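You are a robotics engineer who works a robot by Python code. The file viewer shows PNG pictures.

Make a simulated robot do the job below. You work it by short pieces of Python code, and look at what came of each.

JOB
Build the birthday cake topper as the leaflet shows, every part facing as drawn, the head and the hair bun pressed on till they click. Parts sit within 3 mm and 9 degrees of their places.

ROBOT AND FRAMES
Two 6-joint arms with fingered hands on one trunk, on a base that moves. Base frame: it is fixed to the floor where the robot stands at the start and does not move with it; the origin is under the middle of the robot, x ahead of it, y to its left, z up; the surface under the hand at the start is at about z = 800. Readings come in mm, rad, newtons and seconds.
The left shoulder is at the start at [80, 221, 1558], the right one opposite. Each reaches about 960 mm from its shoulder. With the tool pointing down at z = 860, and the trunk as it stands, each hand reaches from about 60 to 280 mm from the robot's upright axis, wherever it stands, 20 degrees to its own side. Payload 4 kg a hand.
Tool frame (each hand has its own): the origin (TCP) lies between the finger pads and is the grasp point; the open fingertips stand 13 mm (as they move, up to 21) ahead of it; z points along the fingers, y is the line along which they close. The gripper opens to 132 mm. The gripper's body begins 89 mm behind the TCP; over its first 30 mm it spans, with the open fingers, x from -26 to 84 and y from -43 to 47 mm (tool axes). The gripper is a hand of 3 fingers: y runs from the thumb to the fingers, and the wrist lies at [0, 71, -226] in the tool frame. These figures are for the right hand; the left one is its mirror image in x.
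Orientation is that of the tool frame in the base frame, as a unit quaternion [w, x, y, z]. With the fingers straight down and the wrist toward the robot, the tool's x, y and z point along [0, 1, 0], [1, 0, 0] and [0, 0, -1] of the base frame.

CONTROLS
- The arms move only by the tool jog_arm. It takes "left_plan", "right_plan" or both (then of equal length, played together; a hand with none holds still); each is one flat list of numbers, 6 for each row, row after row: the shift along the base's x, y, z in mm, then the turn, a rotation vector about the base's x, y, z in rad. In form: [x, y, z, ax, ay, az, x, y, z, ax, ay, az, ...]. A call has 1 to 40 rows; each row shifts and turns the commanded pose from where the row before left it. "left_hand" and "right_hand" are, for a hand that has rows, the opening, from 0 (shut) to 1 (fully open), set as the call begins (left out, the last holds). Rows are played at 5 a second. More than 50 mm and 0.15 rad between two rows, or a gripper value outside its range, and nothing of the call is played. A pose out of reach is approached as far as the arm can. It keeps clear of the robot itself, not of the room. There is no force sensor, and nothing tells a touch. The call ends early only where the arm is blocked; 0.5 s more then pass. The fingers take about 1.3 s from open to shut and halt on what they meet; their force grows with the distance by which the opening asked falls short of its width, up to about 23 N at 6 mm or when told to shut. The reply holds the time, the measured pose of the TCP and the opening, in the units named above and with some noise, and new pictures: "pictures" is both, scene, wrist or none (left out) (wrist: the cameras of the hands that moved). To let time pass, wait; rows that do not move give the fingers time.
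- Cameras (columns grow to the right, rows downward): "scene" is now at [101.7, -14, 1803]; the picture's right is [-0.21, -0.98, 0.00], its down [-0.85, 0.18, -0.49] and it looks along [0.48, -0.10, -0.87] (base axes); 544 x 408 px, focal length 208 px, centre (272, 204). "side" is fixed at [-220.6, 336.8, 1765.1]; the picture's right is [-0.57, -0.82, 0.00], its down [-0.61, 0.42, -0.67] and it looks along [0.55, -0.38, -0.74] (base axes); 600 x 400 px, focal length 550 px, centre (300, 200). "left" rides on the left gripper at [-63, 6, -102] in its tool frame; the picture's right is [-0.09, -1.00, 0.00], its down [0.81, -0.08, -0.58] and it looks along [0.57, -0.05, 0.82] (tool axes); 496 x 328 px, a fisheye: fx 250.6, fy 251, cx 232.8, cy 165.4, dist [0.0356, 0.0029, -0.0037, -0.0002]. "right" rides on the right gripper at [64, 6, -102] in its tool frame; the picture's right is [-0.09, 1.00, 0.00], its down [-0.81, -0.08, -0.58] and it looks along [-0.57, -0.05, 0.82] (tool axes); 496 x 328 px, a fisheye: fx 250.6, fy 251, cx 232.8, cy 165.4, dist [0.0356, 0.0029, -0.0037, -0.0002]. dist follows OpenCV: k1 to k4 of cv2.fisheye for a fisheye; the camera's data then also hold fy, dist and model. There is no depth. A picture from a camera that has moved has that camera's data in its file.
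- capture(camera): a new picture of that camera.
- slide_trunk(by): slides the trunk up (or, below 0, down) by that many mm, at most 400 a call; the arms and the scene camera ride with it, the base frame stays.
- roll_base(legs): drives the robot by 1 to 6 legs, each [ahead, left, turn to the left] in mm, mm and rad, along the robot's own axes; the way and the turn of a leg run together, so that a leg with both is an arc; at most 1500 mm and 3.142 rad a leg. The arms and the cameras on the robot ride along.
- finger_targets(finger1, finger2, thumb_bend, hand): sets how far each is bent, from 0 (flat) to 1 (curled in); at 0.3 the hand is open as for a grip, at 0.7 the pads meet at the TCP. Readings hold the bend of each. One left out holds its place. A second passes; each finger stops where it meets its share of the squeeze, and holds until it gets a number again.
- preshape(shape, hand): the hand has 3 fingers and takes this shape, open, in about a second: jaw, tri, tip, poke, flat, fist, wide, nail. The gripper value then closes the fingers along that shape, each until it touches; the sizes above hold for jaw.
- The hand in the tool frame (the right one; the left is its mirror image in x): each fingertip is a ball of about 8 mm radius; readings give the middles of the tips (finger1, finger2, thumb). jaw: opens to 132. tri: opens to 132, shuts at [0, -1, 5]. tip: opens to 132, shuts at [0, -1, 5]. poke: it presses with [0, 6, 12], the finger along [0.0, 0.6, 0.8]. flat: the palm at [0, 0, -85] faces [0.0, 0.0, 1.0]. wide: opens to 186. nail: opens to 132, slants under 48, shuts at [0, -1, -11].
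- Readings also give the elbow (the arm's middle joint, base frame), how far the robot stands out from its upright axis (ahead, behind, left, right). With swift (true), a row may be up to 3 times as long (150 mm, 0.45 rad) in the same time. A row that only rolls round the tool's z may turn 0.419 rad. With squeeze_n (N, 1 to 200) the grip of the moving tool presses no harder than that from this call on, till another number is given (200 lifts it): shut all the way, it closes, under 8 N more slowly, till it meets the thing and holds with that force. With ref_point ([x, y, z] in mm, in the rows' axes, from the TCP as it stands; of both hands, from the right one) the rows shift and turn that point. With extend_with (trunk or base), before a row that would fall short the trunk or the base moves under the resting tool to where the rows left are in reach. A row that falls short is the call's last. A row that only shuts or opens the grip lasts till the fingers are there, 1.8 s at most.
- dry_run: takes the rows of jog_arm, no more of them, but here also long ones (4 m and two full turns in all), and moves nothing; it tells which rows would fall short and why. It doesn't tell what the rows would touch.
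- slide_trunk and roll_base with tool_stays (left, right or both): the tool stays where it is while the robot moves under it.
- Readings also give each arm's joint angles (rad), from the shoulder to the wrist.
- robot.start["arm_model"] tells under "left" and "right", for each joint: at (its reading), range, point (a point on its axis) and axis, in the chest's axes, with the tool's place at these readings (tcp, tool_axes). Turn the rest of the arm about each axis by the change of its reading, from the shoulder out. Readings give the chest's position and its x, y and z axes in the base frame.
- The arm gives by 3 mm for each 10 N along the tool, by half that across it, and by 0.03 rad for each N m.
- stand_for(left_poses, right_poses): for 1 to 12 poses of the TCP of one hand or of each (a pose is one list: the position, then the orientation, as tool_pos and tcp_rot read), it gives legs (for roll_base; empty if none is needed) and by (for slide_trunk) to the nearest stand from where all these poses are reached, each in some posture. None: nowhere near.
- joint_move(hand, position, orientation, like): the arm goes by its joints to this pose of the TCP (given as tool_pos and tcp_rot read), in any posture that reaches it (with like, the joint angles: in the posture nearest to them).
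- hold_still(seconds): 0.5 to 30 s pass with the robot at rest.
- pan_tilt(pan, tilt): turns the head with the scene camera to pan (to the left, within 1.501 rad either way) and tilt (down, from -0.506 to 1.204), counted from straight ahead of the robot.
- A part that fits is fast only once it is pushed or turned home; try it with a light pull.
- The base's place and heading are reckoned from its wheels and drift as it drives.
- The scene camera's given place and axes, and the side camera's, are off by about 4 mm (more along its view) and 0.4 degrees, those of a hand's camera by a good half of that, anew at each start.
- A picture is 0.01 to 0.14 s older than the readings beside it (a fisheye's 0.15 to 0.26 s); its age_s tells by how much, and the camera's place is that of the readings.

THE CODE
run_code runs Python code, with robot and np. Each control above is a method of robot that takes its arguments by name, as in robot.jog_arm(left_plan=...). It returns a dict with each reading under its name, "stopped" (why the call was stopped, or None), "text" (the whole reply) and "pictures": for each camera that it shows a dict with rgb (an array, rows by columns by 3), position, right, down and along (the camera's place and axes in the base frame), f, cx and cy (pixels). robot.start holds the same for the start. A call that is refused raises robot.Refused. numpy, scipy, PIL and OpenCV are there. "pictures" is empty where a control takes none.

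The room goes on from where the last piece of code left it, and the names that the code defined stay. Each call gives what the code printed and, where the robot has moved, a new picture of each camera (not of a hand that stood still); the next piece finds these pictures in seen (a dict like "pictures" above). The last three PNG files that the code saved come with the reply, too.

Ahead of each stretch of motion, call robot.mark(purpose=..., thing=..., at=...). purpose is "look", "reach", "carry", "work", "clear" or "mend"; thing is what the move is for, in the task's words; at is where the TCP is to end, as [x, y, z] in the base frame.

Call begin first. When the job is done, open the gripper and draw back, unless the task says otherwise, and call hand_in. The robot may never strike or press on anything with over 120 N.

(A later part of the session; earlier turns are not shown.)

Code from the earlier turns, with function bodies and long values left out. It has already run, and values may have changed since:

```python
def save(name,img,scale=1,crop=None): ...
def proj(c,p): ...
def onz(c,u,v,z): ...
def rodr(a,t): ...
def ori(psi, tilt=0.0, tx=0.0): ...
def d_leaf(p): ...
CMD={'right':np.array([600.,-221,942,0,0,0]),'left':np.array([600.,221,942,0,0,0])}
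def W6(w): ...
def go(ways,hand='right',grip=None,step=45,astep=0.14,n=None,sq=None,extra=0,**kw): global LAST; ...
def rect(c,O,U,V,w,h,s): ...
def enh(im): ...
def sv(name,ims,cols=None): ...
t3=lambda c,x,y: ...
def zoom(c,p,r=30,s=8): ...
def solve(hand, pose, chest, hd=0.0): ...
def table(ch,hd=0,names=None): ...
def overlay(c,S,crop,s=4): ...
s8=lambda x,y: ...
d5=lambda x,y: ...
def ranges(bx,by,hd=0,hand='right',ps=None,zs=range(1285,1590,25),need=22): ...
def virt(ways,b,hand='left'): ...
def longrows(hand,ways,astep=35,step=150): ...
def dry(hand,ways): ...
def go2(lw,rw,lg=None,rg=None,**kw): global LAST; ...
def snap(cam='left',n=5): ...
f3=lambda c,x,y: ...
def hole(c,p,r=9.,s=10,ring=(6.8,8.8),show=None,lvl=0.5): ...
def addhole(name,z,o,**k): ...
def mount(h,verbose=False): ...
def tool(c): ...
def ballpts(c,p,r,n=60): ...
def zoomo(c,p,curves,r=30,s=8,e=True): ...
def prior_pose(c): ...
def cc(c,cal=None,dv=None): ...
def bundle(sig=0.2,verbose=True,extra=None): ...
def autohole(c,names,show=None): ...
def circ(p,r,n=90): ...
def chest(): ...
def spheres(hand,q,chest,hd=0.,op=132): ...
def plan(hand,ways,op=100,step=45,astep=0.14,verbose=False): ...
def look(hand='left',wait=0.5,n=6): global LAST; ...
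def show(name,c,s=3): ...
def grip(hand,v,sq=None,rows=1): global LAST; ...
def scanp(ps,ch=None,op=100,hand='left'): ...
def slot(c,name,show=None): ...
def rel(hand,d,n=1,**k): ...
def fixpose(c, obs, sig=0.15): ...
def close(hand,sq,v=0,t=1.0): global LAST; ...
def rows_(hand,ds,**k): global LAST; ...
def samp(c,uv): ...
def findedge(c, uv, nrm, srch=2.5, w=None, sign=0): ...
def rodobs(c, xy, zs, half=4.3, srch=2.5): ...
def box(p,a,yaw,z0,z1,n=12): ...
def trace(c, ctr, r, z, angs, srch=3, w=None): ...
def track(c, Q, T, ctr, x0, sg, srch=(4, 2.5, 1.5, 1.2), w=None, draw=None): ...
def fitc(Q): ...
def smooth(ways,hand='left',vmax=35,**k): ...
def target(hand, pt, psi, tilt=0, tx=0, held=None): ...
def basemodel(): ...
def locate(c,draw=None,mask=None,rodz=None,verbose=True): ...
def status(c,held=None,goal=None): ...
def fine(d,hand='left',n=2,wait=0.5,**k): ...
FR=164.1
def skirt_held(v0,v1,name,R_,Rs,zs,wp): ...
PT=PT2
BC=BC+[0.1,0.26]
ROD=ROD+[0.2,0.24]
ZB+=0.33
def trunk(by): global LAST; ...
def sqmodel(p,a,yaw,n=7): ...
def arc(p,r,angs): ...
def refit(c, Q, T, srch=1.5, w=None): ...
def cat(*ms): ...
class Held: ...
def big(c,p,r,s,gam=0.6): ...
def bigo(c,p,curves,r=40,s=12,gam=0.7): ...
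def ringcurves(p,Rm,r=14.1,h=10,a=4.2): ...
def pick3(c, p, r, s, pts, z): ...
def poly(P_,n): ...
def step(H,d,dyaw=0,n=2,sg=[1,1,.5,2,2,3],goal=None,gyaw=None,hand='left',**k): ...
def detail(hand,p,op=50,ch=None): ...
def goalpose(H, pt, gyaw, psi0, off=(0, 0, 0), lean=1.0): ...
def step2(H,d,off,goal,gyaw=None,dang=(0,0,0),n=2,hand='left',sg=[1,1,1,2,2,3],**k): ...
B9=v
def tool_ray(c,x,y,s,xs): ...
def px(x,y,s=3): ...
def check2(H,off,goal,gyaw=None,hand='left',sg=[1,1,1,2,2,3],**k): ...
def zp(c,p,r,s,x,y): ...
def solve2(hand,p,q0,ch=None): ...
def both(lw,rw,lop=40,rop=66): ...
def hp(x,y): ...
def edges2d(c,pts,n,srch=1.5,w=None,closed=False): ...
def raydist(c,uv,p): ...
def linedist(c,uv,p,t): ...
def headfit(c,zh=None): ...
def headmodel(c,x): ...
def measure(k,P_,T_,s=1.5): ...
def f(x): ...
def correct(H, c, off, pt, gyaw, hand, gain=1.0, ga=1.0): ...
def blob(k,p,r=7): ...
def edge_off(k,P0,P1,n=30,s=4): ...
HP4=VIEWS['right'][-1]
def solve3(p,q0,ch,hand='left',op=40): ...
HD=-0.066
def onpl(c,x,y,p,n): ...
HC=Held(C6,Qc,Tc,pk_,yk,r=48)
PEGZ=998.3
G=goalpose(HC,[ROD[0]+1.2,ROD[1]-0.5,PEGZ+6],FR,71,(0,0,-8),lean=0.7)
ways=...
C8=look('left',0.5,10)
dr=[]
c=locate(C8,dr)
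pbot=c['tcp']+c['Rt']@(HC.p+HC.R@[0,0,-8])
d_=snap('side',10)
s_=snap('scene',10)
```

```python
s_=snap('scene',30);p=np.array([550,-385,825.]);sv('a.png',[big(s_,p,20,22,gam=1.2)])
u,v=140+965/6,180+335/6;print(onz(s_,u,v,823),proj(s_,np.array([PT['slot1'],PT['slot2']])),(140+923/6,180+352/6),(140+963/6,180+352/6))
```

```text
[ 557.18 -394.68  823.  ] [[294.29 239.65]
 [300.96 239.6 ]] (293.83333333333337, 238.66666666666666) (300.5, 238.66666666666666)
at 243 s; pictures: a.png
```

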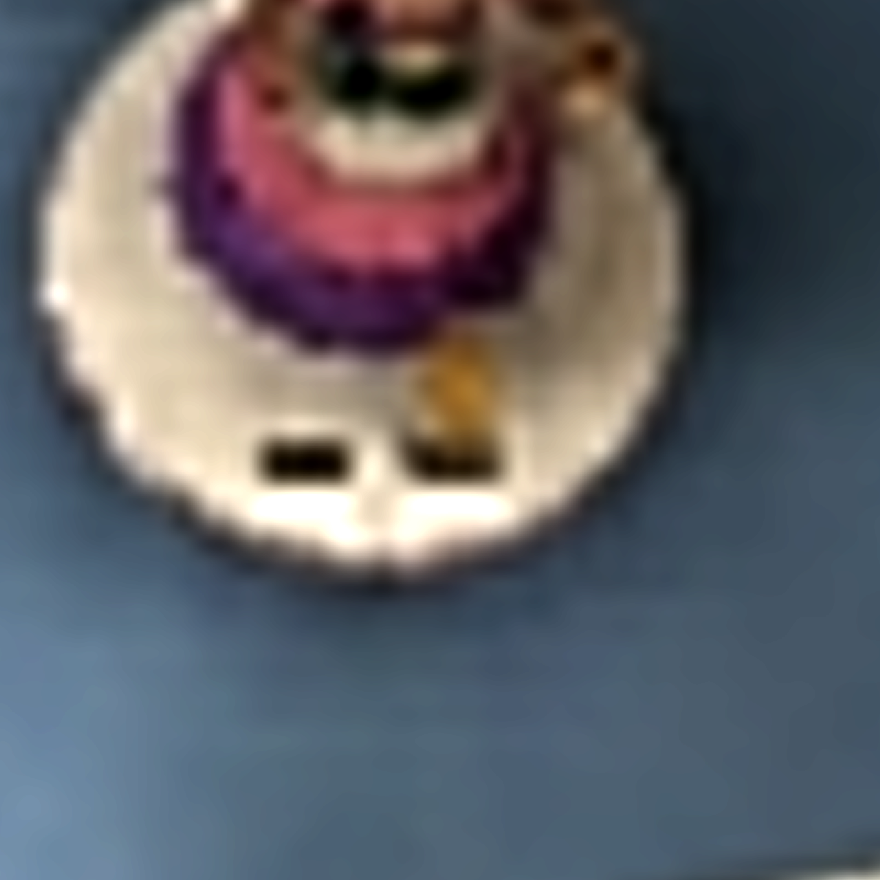

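```python
robot.mark(purpose='look',thing='crown',at=[528,-368,930])
ways=[[590,-386,1010,72,4,0],[545,-373,995,73,14,0],[528,-368,930,74,20,0]]
if plan('left',ways,op=45,verbose=True):
    go(ways,'left',grip=0.34,sq=20);D1=look('left',0.5,10);dr=[];c=locate(D1,dr);show('a.png',D1,2);sv('b.png',[big(c,[553,-396,825],45,10,gam=.8)[::-1,::-1],dr[0]])
```

```text
[ 613. -393. 1000.   71.   -1.   -1.] [-0.73  0.62  0.85  0.65 -1.2   1.89] 0.2 [ 15. 150. 150.]
[ 580. -383. 1009.   72.    6.    0.] [-0.78  0.41  1.2   0.58 -1.2   1.97] 0.3 [ 61. 160. 119.]
[ 549. -374.  998.   73.   13.    0.] [-0.85  0.26  1.37  0.5  -1.09  1.99] 0.1 [106. 168. 106.]
[ 534. -370.  974.   73.   17.    0.] [-0.89  0.2   1.38  0.46 -0.96  1.98] 0.0 [129. 171.  77.]
[ 528. -368.  930.   74.   20.    0.] [-0.91  0.18  1.26  0.47 -0.79  1.92] 0.0 [142. 173.  59.]
4 rows; clear [ 15. 150.  59.] err 0.3 q [-0.91  0.18  1.26  0.47 -0.79  1.92] | every row is in reach
t 244.6 stop None pos [525.7, -367.9, 930.6] dpos [-2.3  0.1  0.6] drot [ 0.44  0.16 -0.28] open 44.8 chest [136.3, -128.0, 1584.1] q [-0.92  0.18  1.27  0.45 -0.81  1.94]
look [ 526.36 -367.27  930.75] d [-1.64  0.73  0.75] drot [ 0.48  0.19 -0.27] open 44.8 tips [[-11.8, 30.6, -10.9], [12.4, 30.3, -10.2], [-0.2, -31.2, -12.1]] chest z 1584.0
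locate [-3.06 -0.33  0.97 -0.02  0.01 -0.03] sd [0.3  0.3  0.23] n 101 mad 0.081 tcp [ 523.29 -367.62  931.72]
at 245 s; pictures: scene, left, side, a.png, b.png
```

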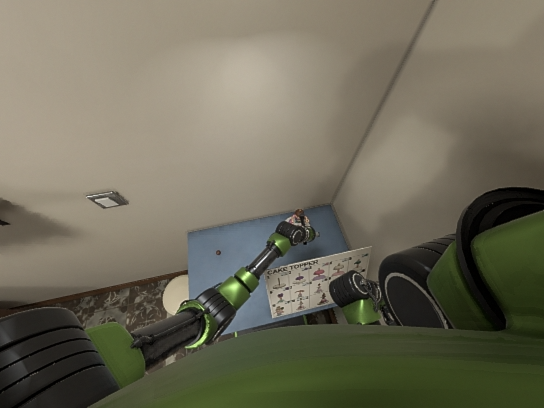

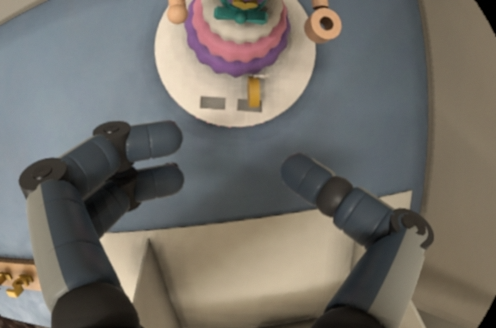

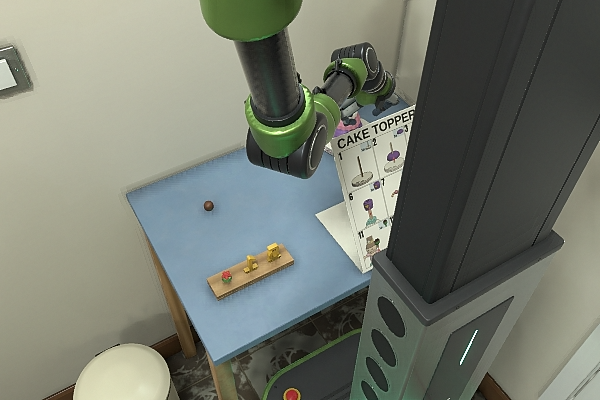

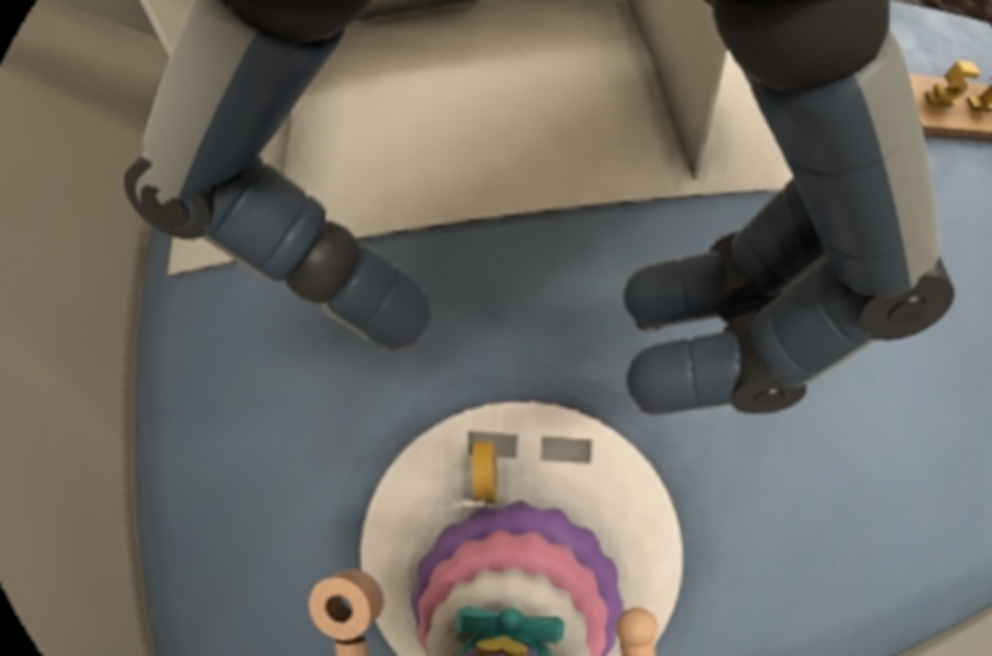

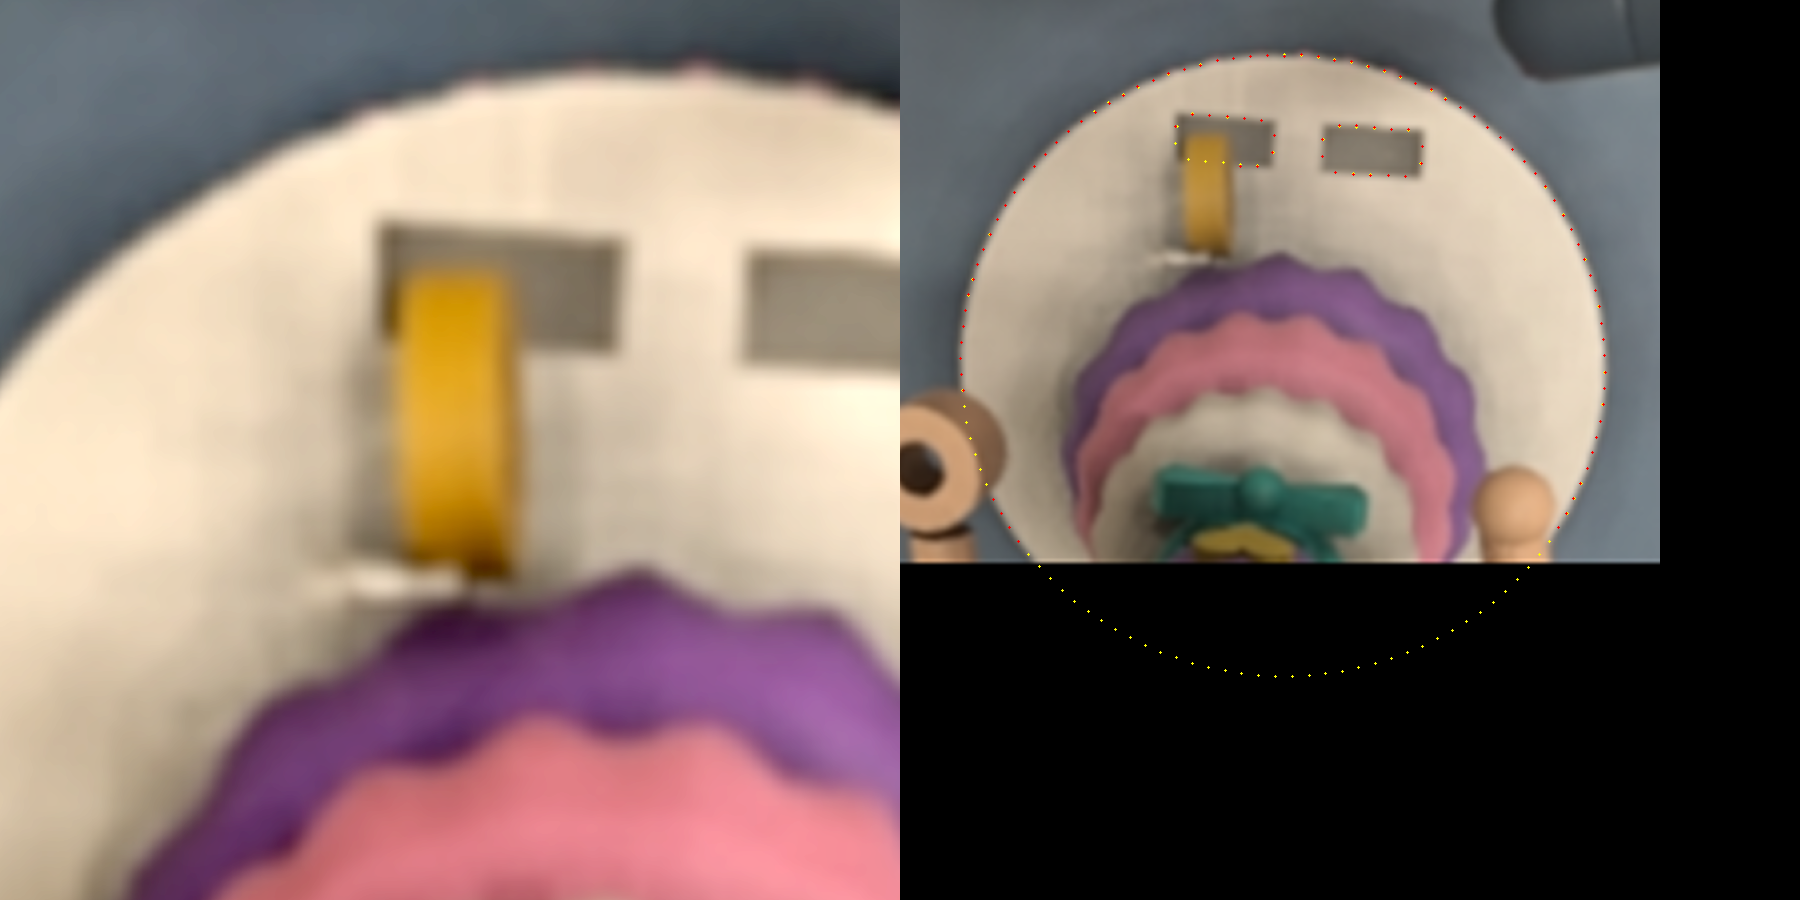

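```python
c=cc(D1);p0=np.array([553,-396,825.])
def dp(x,y,z): return onz(c,*zp(c,p0,45,10,x,y),z)
zc=ZB+13.4
e=[dp(402,272,zc),dp(508,272,zc),dp(402,575,zc),dp(512,578,zc),dp(395,430,zc+13),dp(505,430,zc+13),dp(310,585,zc),dp(465,580,zc)]
Rf=rodr([0,0,1],np.radians(FR))
for a in e: print(a.round(1),(Rf.T@(a-[*ROD,0])).round(1))
print('slots',[(Rf.T@(PT[k]-[*ROD,0])).round(1) for k in('slot1','slot2')],'skirt',[(Rf.T@(dp(x,y,ZB+1)-[*ROD,0])).round(1) for x,y in[(640,568),(830,610),(430,615),(520,612)]])
print(c['position'],(Rf.T@(c['position']-[*ROD,0])).round(1))
for t in (20,25,30,35):
    solve3([555,-396,836,78,t,0],[-0.9,0.2,0,1.2,0.45,-0.8,1.9],chest(),op=30)
    solve3([555,-396,836,78,t,0],[-0.9,0.2,0,1.2,0.45,-0.8,1.9],chest()+[65,-4,0],op=30)
for t in (5,10,15):
    solve3([555,-396,836,78,t,0],[0,0.1,0,1.2,-0.7,-1.3,-1.5],chest(),hand='right',op=30)
```

```text
[ 537.1 -396.3  832.5] [ 72.   24.4 832.5]
[ 538.8 -387.2  832.5] [ 72.9  15.2 832.5]
[ 563.  -401.2  832.5] [ 45.8  21.9 832.5]
[ 564.9 -391.9  832.5] [ 46.5  12.5 832.5]
[ 550.5 -397.7  845.5] [ 58.7  22.  845.5]
[ 552.1 -388.9  845.5] [ 59.6  13.1 845.5]
[ 562.5 -409.3  832.5] [ 44.   29.8 832.5]
[ 564.3 -395.9  832.5] [ 45.9  16.5 832.5]
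slots [array([ 72. , -16.9, 818.9]), array([ 72. ,  17. , 819.3])] skirt [array([ 47.3,   2. , 820.1]), array([ 44.8, -15.4, 820.1]), array([ 41.2,  20.6, 820.1]), array([ 42.3,  12.5, 820.1])]
[ 550.86 -370.11 1051.18] [  65.9   -4.6 1051.2]
[ 555 -396  836   78   20    0] e 0 m -0.03 3 [113. 145.  40.] [-0.91  0.58  0.32  1.04 -0.33  1.31]
[ 555 -396  836   78   20    0] e 0 m 0.39 3 [113. 145.  38.] [-1.03  0.34  0.74  0.57 -0.39  1.88]
[ 555 -396  836   78   25    0] e 0 m 0.07 3 [124. 145.  21.] [-0.94  0.51  0.42  0.99 -0.27  1.33]
[ 555 -396  836   78   25    0] e 0 m 0.4 3 [124. 145.  22.] [-1.06  0.31  0.75  0.47 -0.3   1.94]
[ 555 -396  836   78   30    0] e 0 m 0.09 3 [135. 146.   3.] [-0.97  0.48  0.44  1.08 -0.18  1.2 ]
[ 555 -396  836   78   30    0] e 0 m 0.39 3 [135. 146.   6.] [-1.1   0.3   0.74  0.31 -0.21  2.06]
[ 555 -396  836   78   35    0] e 0 m 0.06 3 [146. 146. -12.] [-1.    0.47  0.41  1.66 -0.09  0.58]
[ 555 -396  836   78   35    0] e 0 m 0.36 3 [146. 146.  -9.] [-1.13  0.29  0.71 -0.08 -0.11  2.4 ]
[ 555 -396  836   78    5    0] e 0 m 0.57 5 [117. 143.  25.] [-0.15  0.02  1.21 -0.69 -1.43 -1.07]
[ 555 -396  836   78   10    0] e 0 m 0.62 5 [135. 144.  17.] [-0.17 -0.03  1.26 -0.73 -1.38 -1.  ]
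[ 555 -396  836   78   15    0] e 0 m 0.67 5 [139. 144.   9.] [-0.19 -0.08  1.29 -0.76 -1.33 -0.91]
at 245 s; pictures: none, as the robot has not moved
```

```python
prof=[(47,820),(46,827),(44,834),(40,841),(36,846),(40,848),(38,856),(34,864),(28,872)]
ims=[]
for v in (HP4,B9,C8):
    k=cc(v);cur=[(circ([*ROD,z],r,120),col) for (r,z),col in zip(prof[:5],[(255,255,0),(255,0,0),(0,255,0),(0,255,255),(255,255,255)])]
    ims.append(bigo(k,np.r_[ROD,832],cur,r=62,s=5,gam=.8))
sv('a.png',ims)
def leafinfo(hand,p,q0,ch,op=30):
    q=solve3(p,q0,ch,hand,op);S=spheres(hand,q,ch,HD,op);d=d_leaf(S[:,:3])-S[:,3];i=d.argmin();print('   limit',i,S[i].round())
for dz in (-50,-90):
    for t,tx in ((24,0),(26,0),(26,-5)):
        leafinfo('left',[549,-394.5,841,78,t,tx],[-0.9,0.2,0,1.2,0.45,-0.8,1.9],chest()+[0,0,dz])
```

```text
[ 549. -394.  841.   78.   24.    0.] e 0 m 0.59 3 [128. 146.   0.] [-0.94  0.31  0.94  0.46 -0.53  1.91]
   limit 13 [ 407. -199. 1088.   33.    1.]
[ 549. -394.  841.   78.   26.    0.] e 0 m 0.6 3 [132. 147.  -4.] [-0.96  0.3   0.95  0.43 -0.5   1.92]
   limit 13 [ 401. -197. 1086.   33.    1.]
[ 549. -394.  841.   78.   26.   -5.] e 0 m 0.55 3 [134. 142.  -2.] [-0.99  0.34  0.9   0.23 -0.52  2.11]
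   limit 14 [ 410. -235. 1083.   33.    1.]
[ 549. -394.  841.   78.   24.    0.] e 0 m 0.78 3 [128. 146. -17.] [-0.94  0.26  1.13  0.37 -0.66  2.01]
   limit 13 [ 404. -196. 1070.   33.    1.]
[ 549. -394.  841.   78.   26.    0.] e 0 m 0.79 3 [132. 147. -23.] [-0.96  0.25  1.14  0.35 -0.63  2.02]
   limit 13 [ 399. -193. 1067.   33.    1.]
[ 549. -394.  841.   78.   26.   -5.] e 0 m 0.75 3 [134. 142. -19.] [-0.99  0.29  1.1   0.19 -0.67  2.17]
   limit 13 [ 396. -210. 1072.   33.    1.]
at 245 s; pictures: a.png
```

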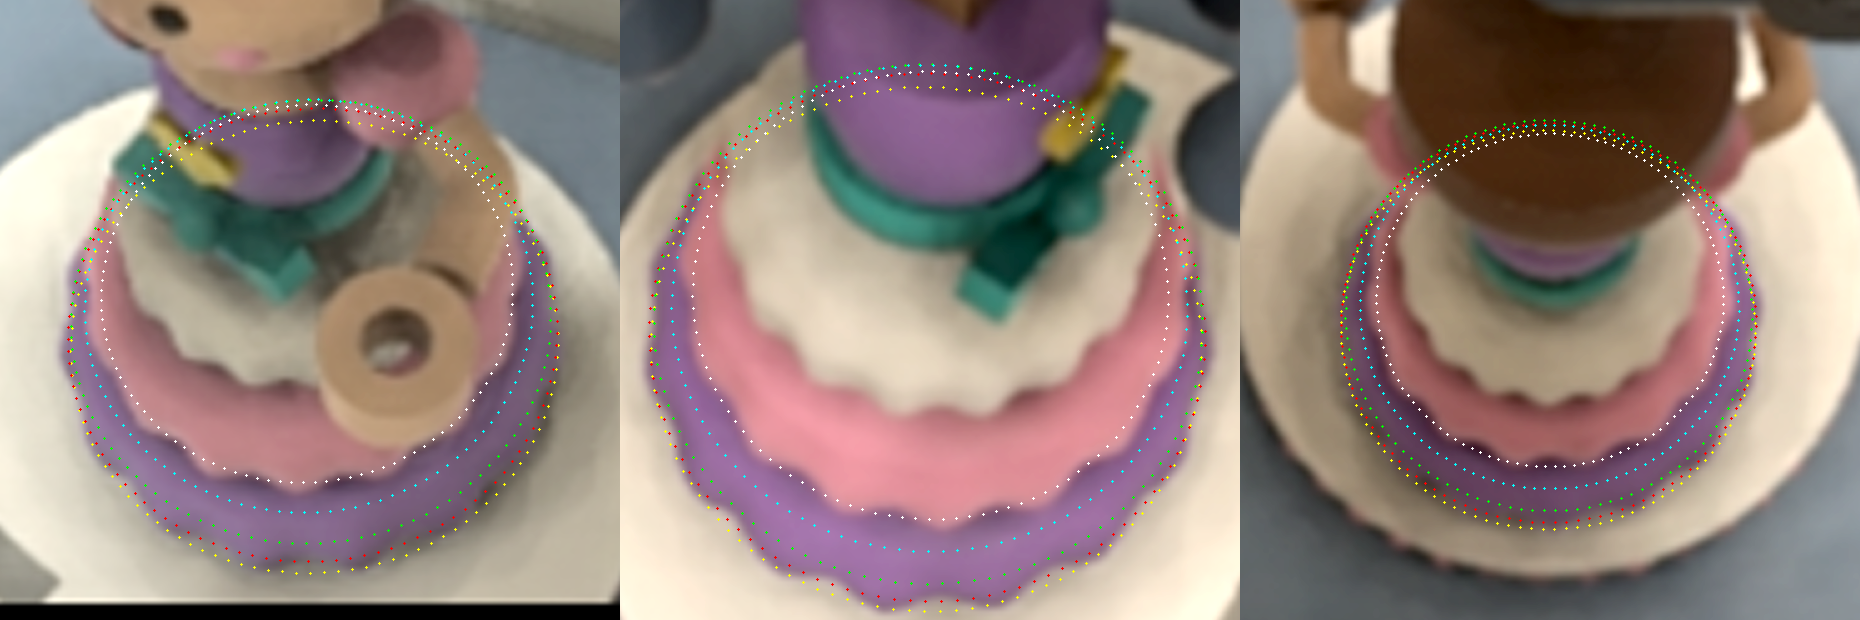

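```python
fw=np.array([np.cos(HD),np.sin(HD),0])
print('pick');leafinfo('left',[549,-392,841,79,24,0],[-0.9,0.2,0,1.2,0.45,-0.8,1.9],chest());leafinfo('left',[549,-392,841,79,24,0],[-0.9,0.2,0,1.2,0.45,-0.8,1.9],chest()+65*fw)
print('place with star near')
for f_ in (0,65):
    for dz in (0,-40,-80):
        for z in (1005,981):
            solve3([615,-393,z,-113,0,0],[-1,0.7,0,0.7,-0.55,-1.8,-1.0],chest()+f_*fw+[0,0,dz])
print('lay flat')
for P_ in ((500,-30),(540,-100)):
    for ps in (80,100):
        solve3([*P_,822,ps,0,26],[-0.3,0,0,1.4,0.7,-1.3,1.9],chest())
```

```text
pick
[ 549 -392  841   79   24    0] e 0 m 0.21 3 [128. 148.  16.] [-0.95  0.44  0.56  0.75 -0.32  1.6 ]
   limit 16 [ 446. -264. 1078.   44.    1.]
[ 549 -392  841   79   24    0] e 0 m 0.47 3 [128. 148.  19.] [-1.07  0.28  0.82  0.39 -0.34  2.04]
   limit 16 [ 451. -258. 1073.   44.    1.]
place with star near
[ 615 -393 1005 -113    0    0] e 24 m -0.45 3 [ 77. 129. 142.] [-0.92  1.12 -0.1  -0.55 -1.46 -0.8 ]
[ 615 -393  981 -113    0    0] e 35 m -0.45 3 [ 83. 137. 130.] [-0.92  1.09 -0.1  -0.54 -1.43 -0.78]
[ 615 -393 1005 -113    0    0] e 5 m -0.04 3 [ 62. 110. 152.] [-0.92  0.98  0.31 -0.57 -1.69 -0.94]
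[ 615 -393  981 -113    0    0] e 17 m -0.43 3 [ 72. 123. 137.] [-0.92  1.13 -0.08 -0.55 -1.49 -0.81]
[ 615 -393 1005 -113    0    0] e 0 m 0.16 5 [ 58. 106. 147.] [-0.92  0.9   0.57 -0.59 -1.85 -1.04]
[ 615 -393  981 -113    0    0] e 0 m -0.0 3 [ 58. 106. 148.] [-0.92  0.97  0.35 -0.57 -1.73 -0.96]
[ 615 -393 1005 -113    0    0] e 0 m 0.19 3 [ 59. 106. 154.] [-1.    0.79  0.54 -0.54 -1.78 -0.89]
[ 615 -393  981 -113    0    0] e 3 m -0.1 3 [ 60. 108. 147.] [-1.    0.9   0.25 -0.53 -1.62 -0.8 ]
[ 615 -393 1005 -113    0    0] e 0 m 0.08 5 [ 58. 106. 140.] [-1.    0.73  0.77 -0.57 -1.93 -0.99]
[ 615 -393  981 -113    0    0] e 0 m 0.16 5 [ 58. 106. 146.] [-1.    0.76  0.65 -0.55 -1.84 -0.93]
[ 615 -393 1005 -113    0    0] e 0 m -0.03 5 [ 58. 106. 101.] [-1.    0.71  0.93 -0.6  -2.04 -1.07]
[ 615 -393  981 -113    0    0] e 0 m 0.03 5 [ 59. 106. 100.] [-1.    0.72  0.84 -0.58 -1.97 -1.02]
lay flat
[500 -30 822  80   0  26] e 0 m 0.42 5 [144. 530. 177.] [ 0.21 -0.    1.01  1.05 -1.59  0.93]
[500 -30 822 100   0  26] e 0 m 0.66 5 [164. 531. 187.] [ 0.24 -0.16  1.16  1.21 -1.35  1.05]
[ 540 -100  822   80    0   26] e 0 m 0.51 3 [100. 463. 182.] [-0.01  0.11  0.86  1.17 -1.41  0.99]
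[ 540 -100  822  100    0   26] e 0 m 0.71 3 [120. 463. 169.] [-0.03 -0.06  1.06  1.33 -1.13  1.12]
at 245 s; pictures: none, as the robot has not moved
```

```python
def shiftbase(d,dyaw=0):
    global BC,ROD,FR
    R2=rodr([0,0,1],np.radians(dyaw))[:2,:2];B0_=np.array(BC[:2],float);f=lambda p:B0_+d+R2@(np.array(p[:2])-B0_)
    for k in('slot1','slot2'): PT[k]=np.r_[f(PT[k]),PT[k][2]]
    ROD=f(ROD);BC=B0_+d;FR+=dyaw
OLD=(np.array(BC).copy(),np.array(ROD).copy(),FR)
shiftbase(np.array([3.0,-0.1]));c=locate(D1);locate(C8)
for k in('slot1','slot2'):
    o=[];r_=hole(c,PT[k],r=16,s=6,ring=(13.5,15.5),show=o) if k=='slot1' else None
    if r_: print(k,r_[1]-PT[k])
Rf=rodr([0,0,1],np.radians(FR))
def fig(f,l,z): return np.r_[ROD,0]+Rf@[f,l,z]
DC=fig(59.2,17.6,832.5);ps=FR-90+5;R_=ori(ps,23,0)
Gp=np.r_[DC-6*R_[:,2]+2.5*R_[:,0]-R_@[0,-0.5,4.5],ps,23,0];print(DC,Gp,Rf.T@(Gp[:3]-[*ROD,0]))
ways=[Gp+W6((-8,3,50,-2,-1)),Gp+W6((-2,0.5,24))]
plan('left',ways+[Gp],op=32,verbose=True)
```

```text
locate [-0.1  -0.42  0.96 -0.02 -0.   -0.03] sd [0.28 0.3  0.23] n 101 mad 0.083 tcp [ 526.27 -367.71  931.71]
locate [ 0.28  0.49  0.34  0.   -0.01 -0.01] sd [0.33 0.36 0.3 ] n 84 mad 0.102 tcp [ 613.17 -393.36 1001.95]
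slot1 [-0.13 -0.07  0.  ]
[ 554.24 -393.44  832.5 ] [ 548.05 -391.74  841.19   79.1    23.      0.  ] [ 65.62  17.66 841.19]
[ 528. -368.  930.   74.   20.    0.] [-0.91  0.19  1.25  0.47 -0.79  1.92] 0.1 [142. 173.  59.]
[ 537. -385.  903.   76.   21.    0.] [-0.93  0.26  1.06  0.48 -0.65  1.91] 0.1 [135. 155.  43.]
[ 545. -391.  873.   79.   23.    0.] [-0.95  0.33  0.86  0.51 -0.48  1.88] 0.2 [130. 149.  26.]
[ 548. -392.  841.   79.   23.    0.] [-0.94  0.44  0.57  0.75 -0.33  1.61] 0.1 [127. 148.  19.]
3 rows; clear [127. 148.  19.] err 0.2 q [-0.94  0.44  0.57  0.75 -0.33  1.61] | every row is in reach
at 245 s; pictures: scene, side
```

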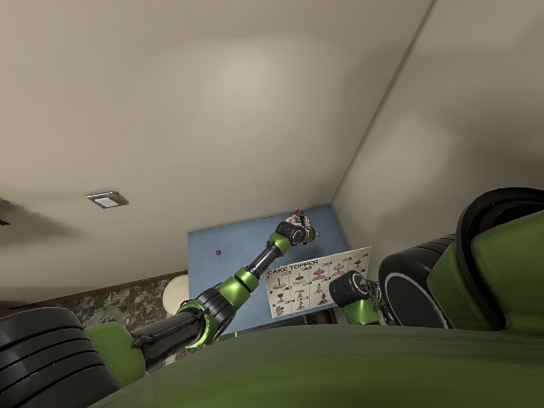

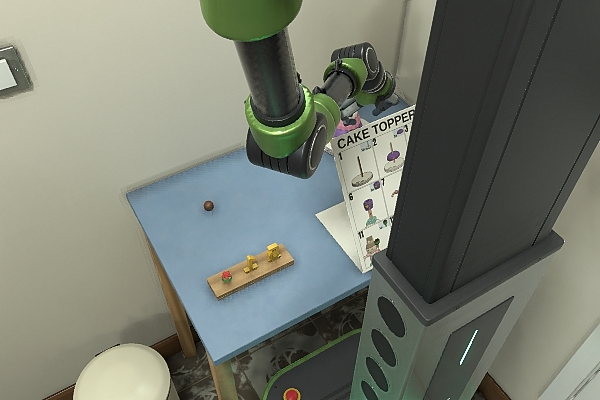

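```python
robot.mark(purpose='mend',thing='crown',at=list(np.round(Gp[:3],1)))
LAST=robot.preshape(shape='jaw',hand='left')
OFF=np.array([-1.6,0.2,1.6,0,0,0])
go([w-OFF for w in ways],'left',grip=0.25,n=6)
D2=look('left',0.5,10);dr=[];c=locate(D2,dr);show('a.png',D2,2)
ax_=R_[:,1]
def disc(C,a,r,n=60):
    u=np.cross(a,[0,0,1.]);u/=np.linalg.norm(u);w=np.cross(a,u);t=np.linspace(0,2*np.pi,n)[:,None];return C+r*(np.cos(t)*u+np.sin(t)*w)
sv('b.png',[bigo(c,DC,[(disc(DC+4*ax_,ax_,13.2),(255,0,0)),(disc(DC-4*ax_,ax_,13.5),(0,255,0))],r=45,s=9,gam=.8),dr[0]])
d_=snap('side',4);save('c.png',d_['rgb'][0:200,200:450],5)
```

```text
t 247.9 stop None pos [545.9, -391.9, 865.3] dpos [-1.75 -0.46  1.71] drot [ 0.37  0.14 -0.03] open 34.3 chest [136.4, -128.2, 1584.0] q [-0.96  0.35  0.81  0.5  -0.45  1.88]
look [ 546.51 -391.26  864.25] d [-1.14  0.18  0.66] drot [ 0.41  0.11 -0.04] open 34.0 tips [[-12.2, 25.1, 4.3], [11.9, 24.8, 5.5], [-0.4, -25.9, 4.3]] chest z 1584.0
locate [-0.33 -0.61  1.68 -0.02  0.01 -0.02] sd [0.23 0.24 0.13] n 73 mad 0.089 tcp [ 546.16 -391.9   865.93]
at 248 s; pictures: scene, left, side, a.png, b.png, c.png
```

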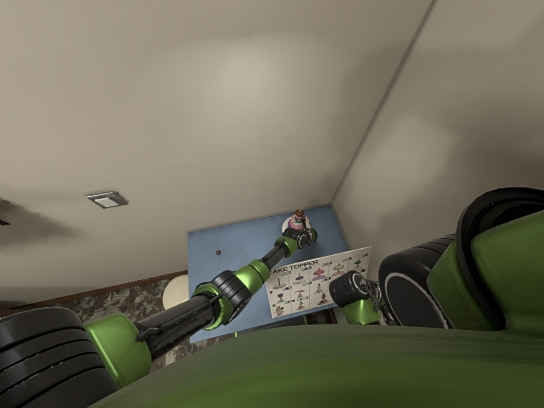

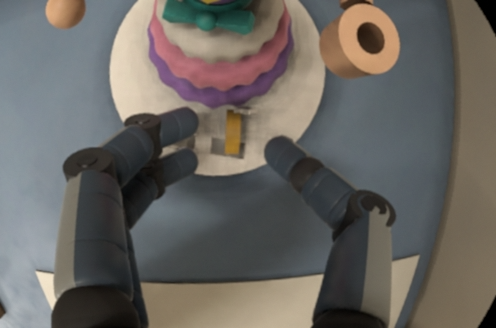

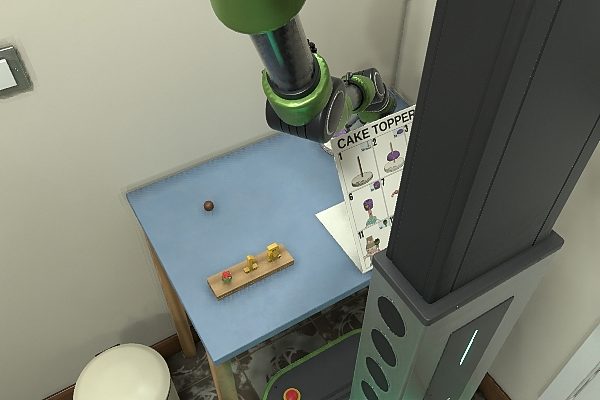

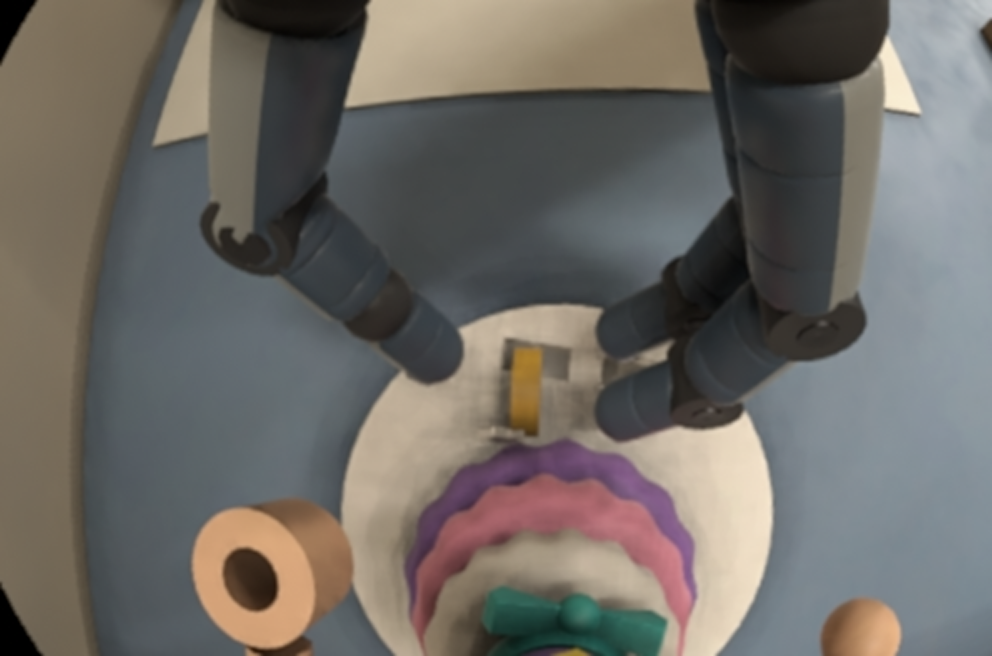

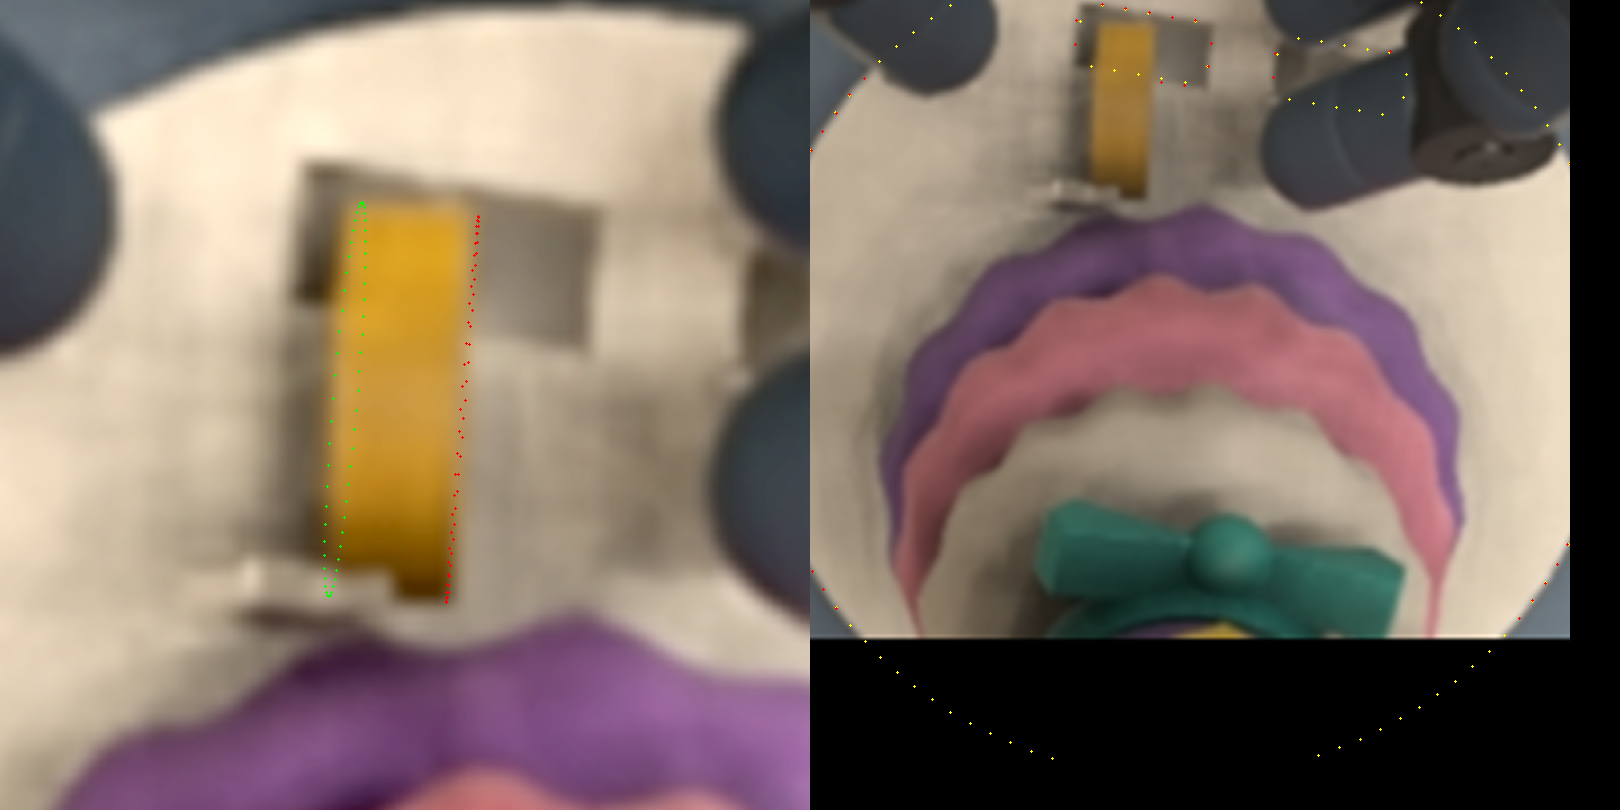

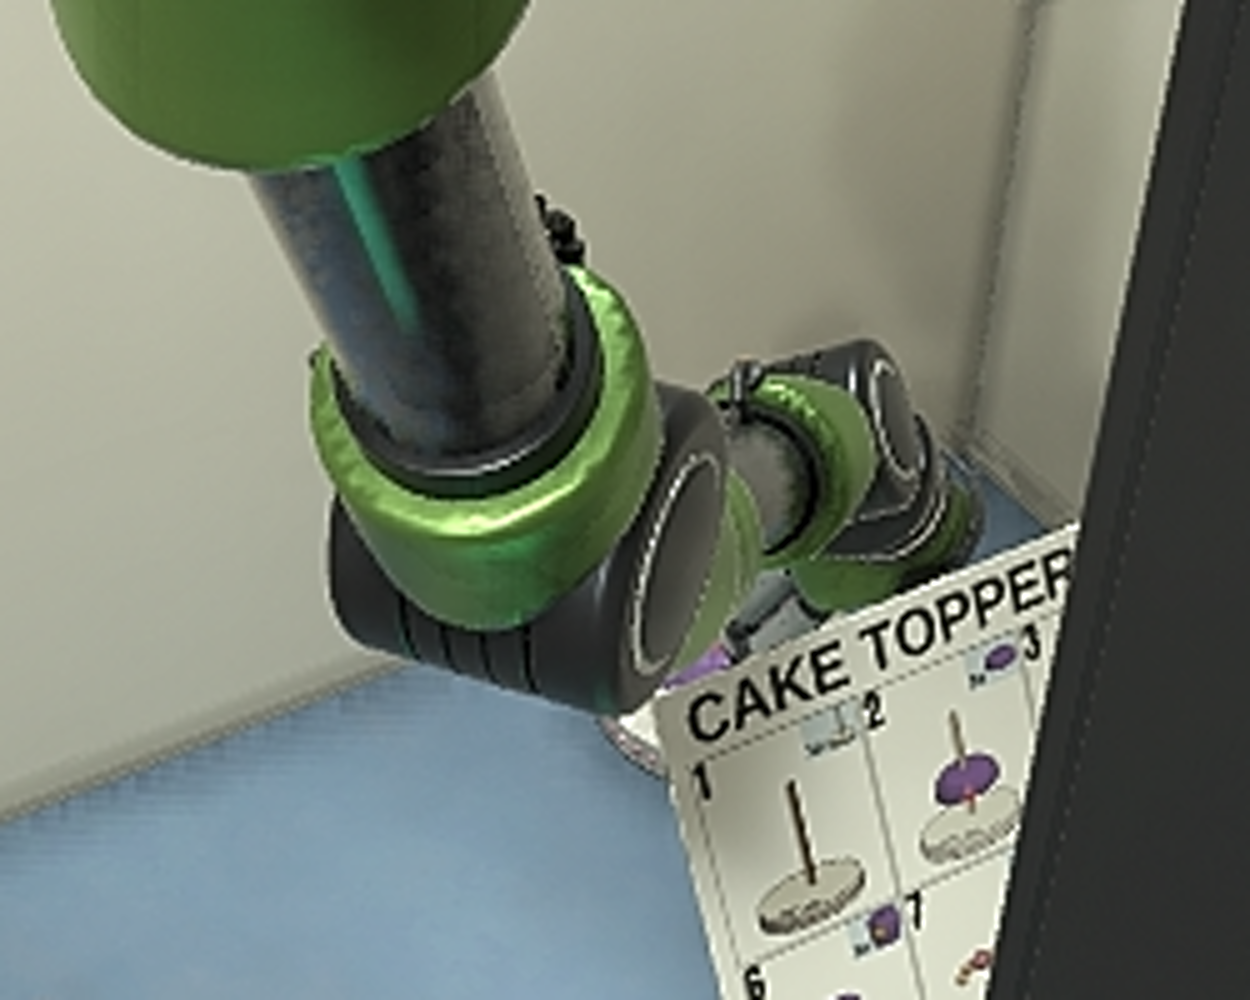

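```python
go([CMD['left']+W6((1.9,0.0,-24.3,1))],'left',n=5,grip=0.17)
D3=look('left',0.5,8);c=locate(D3);print('disc in tool',c['Rt'].T@(DC-c['tcp']));show('a.png',D3,2)
```

```text
t 250.0 stop None pos [548.0, -392.7, 841.3] dpos [-1.55 -1.26  2.01] drot [ 0.46 -0.09 -0.43] open 21.7 chest [136.5, -128.3, 1584.0] q [-0.95  0.43  0.6   0.66 -0.34  1.71]
look [ 547.34 -392.43  841.03] d [-2.21 -0.99  1.74] drot [ 0.48  0.04 -0.49] open 21.7 tips [[-11.9, 18.9, 5.1], [11.8, 18.4, 4.9], [0.0, -19.6, 3.4]] chest z 1584.0
locate [0.18 0.53 0.52 0.02 0.01 0.01] sd [0.21 0.23 0.1 ] n 71 mad 0.081 tcp [ 547.51 -391.86  841.55]
disc in tool [-2.85 -0.42 11.02]
at 250 s; pictures: scene, left, side, a.png
```

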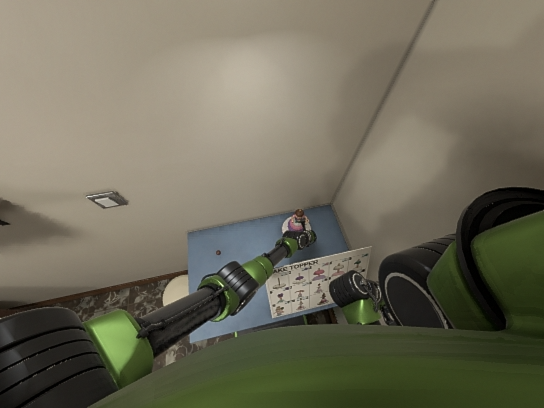

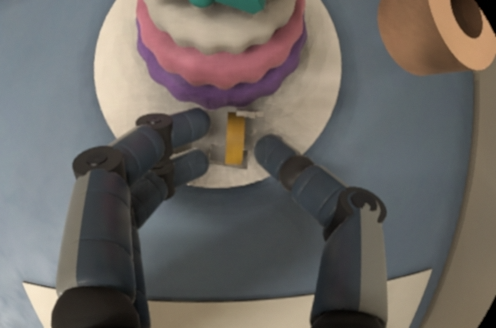

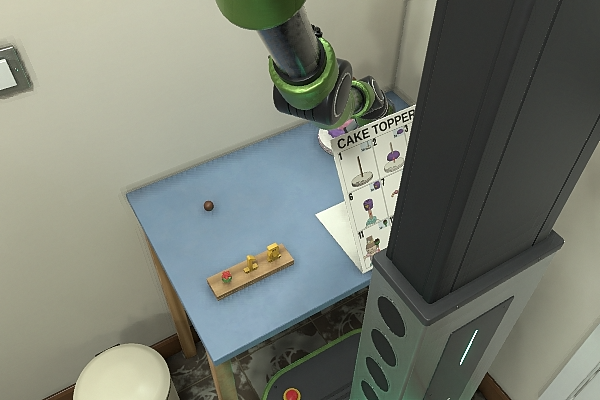

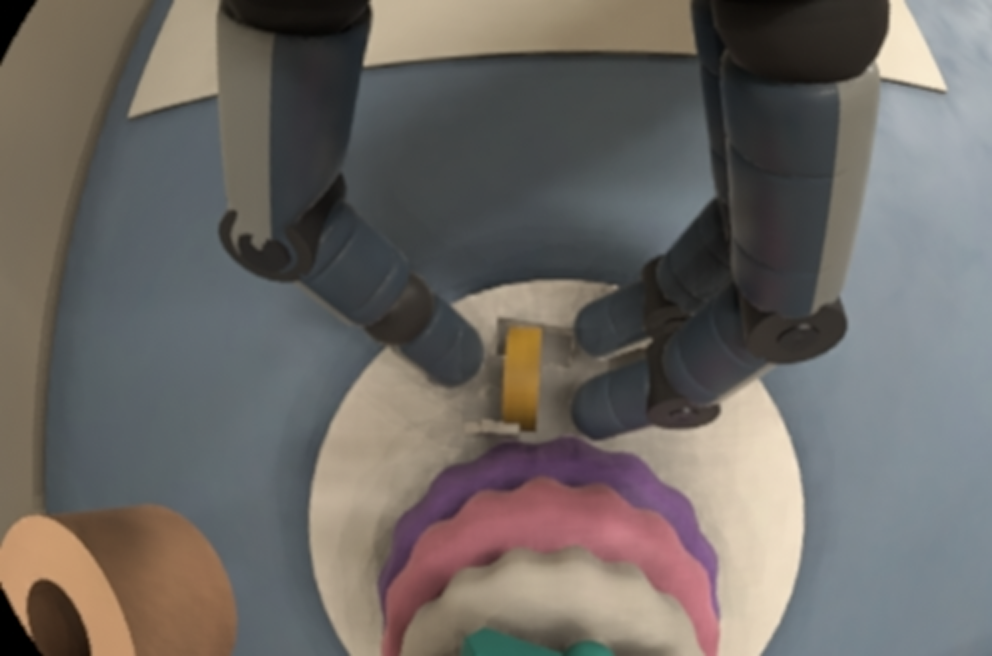

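```python
d=ori(*CMD['left'][3:])@[-1.4,0,1.0];rows_('left',[tuple(d)])
close('left',12,t=0.6)
D4=look('left',0,8);c=locate(D4);print('disc in tool',c['Rt'].T@(DC-c['tcp']));sv('a.png',[big(c,DC,60,7,gam=.8)[::-1,::-1]])
```

```text
t 251.0 stop None pos [548.1, -392.7, 840.3] dpos [-3.1  -0.97  1.39] drot [ 0.47  0.02 -0.43] open 21.7 chest [136.3, -128.2, 1584.1] q [-0.95  0.44  0.58  0.68 -0.33  1.69]
t 252.5 stop None pos [548.3, -392.5, 840.1] dpos [-2.9  -0.77  1.19] drot [ 0.47  0.02 -0.43] open 5.4 chest [136.4, -128.2, 1584.0] q [-0.95  0.44  0.58  0.68 -0.33  1.69]
[[-11.7, 10.0, 4.7], [11.5, 12.2, 5.1], [0.3, -10.4, 3.2]] [0.69, 0.68, 0.69]
   253.1 5.2 [[-11.9, 8.6, 5.3], [11.5, 12.2, 5.1], [-0.3, -9.5, 4.1]] [548.3, -392.5, 840.2]
look [ 548.91 -393.01  840.19] d [-2.3  -1.28  1.27] drot [ 0.46  0.08 -0.47] open 5.2 tips [[-11.9, 8.6, 5.3], [11.5, 12.2, 5.1], [-0.3, -9.5, 4.1]] chest z 1584.0
locate [ 0.11  0.45  0.9   0.02 -0.01  0.01] sd [0.21 0.22 0.1 ] n 67 mad 0.084 tcp [ 549.03 -392.53  841.09]
disc in tool [-1.54 -0.02  9.97]
at 253 s; pictures: scene, left, side, a.png
```

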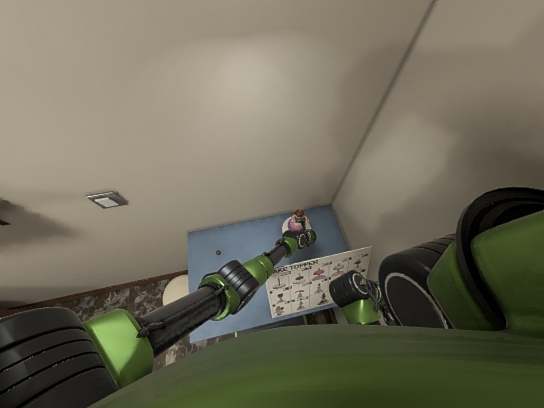

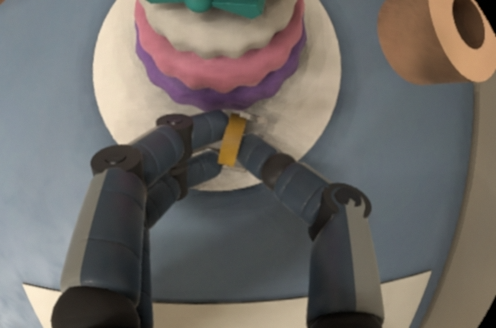

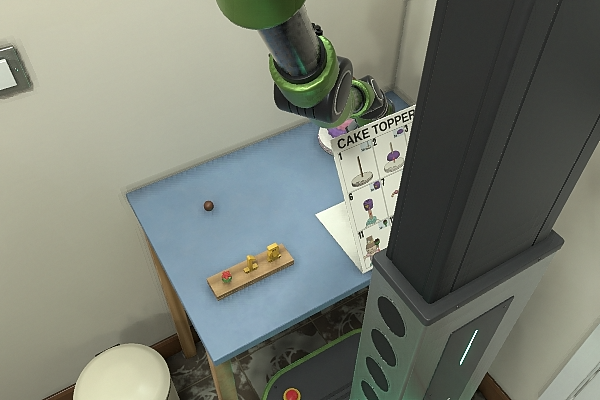

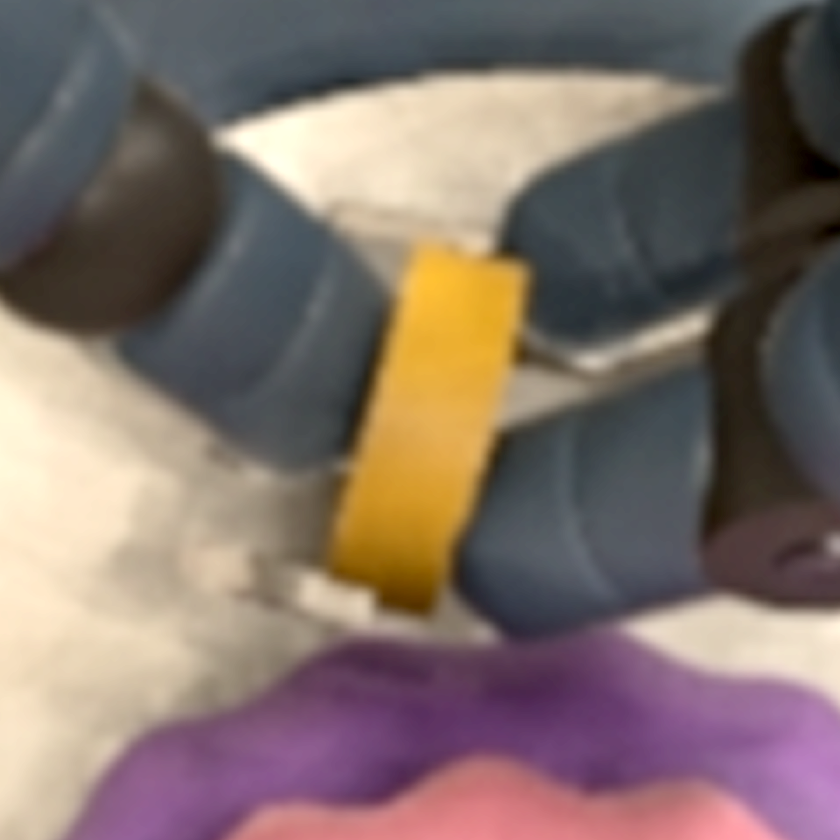

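```python
rows_('left',[(-0.3,0,1.5),(-0.7,0,3),(-1,0.3,5),(-2,0.7,8)])
D5=look('left',0.8,8);k=dict(c);k['rgb']=D5['rgb'];sv('a.png',[big(c,DC,45,8,gam=.8)[::-1,::-1],big(k,DC,45,8,gam=.8)[::-1,::-1]])
```

```text
t 254.5 stop None pos [544.9, -390.4, 857.8] dpos [-2.3   0.33  1.39] drot [ 0.47  0.02 -0.43] open 5.2 chest [136.1, -127.9, 1584.0] q [-0.96  0.36  0.76  0.52 -0.42  1.87]
look [ 545.35 -390.8   857.73] d [-1.86 -0.07  1.32] drot [ 0.42  0.04 -0.51] open 5.2 tips [[-11.9, 8.6, 5.3], [11.5, 12.2, 5.1], [-0.3, -9.5, 4.1]] chest z 1584.0
at 255 s; pictures: scene, left, side, a.png
```

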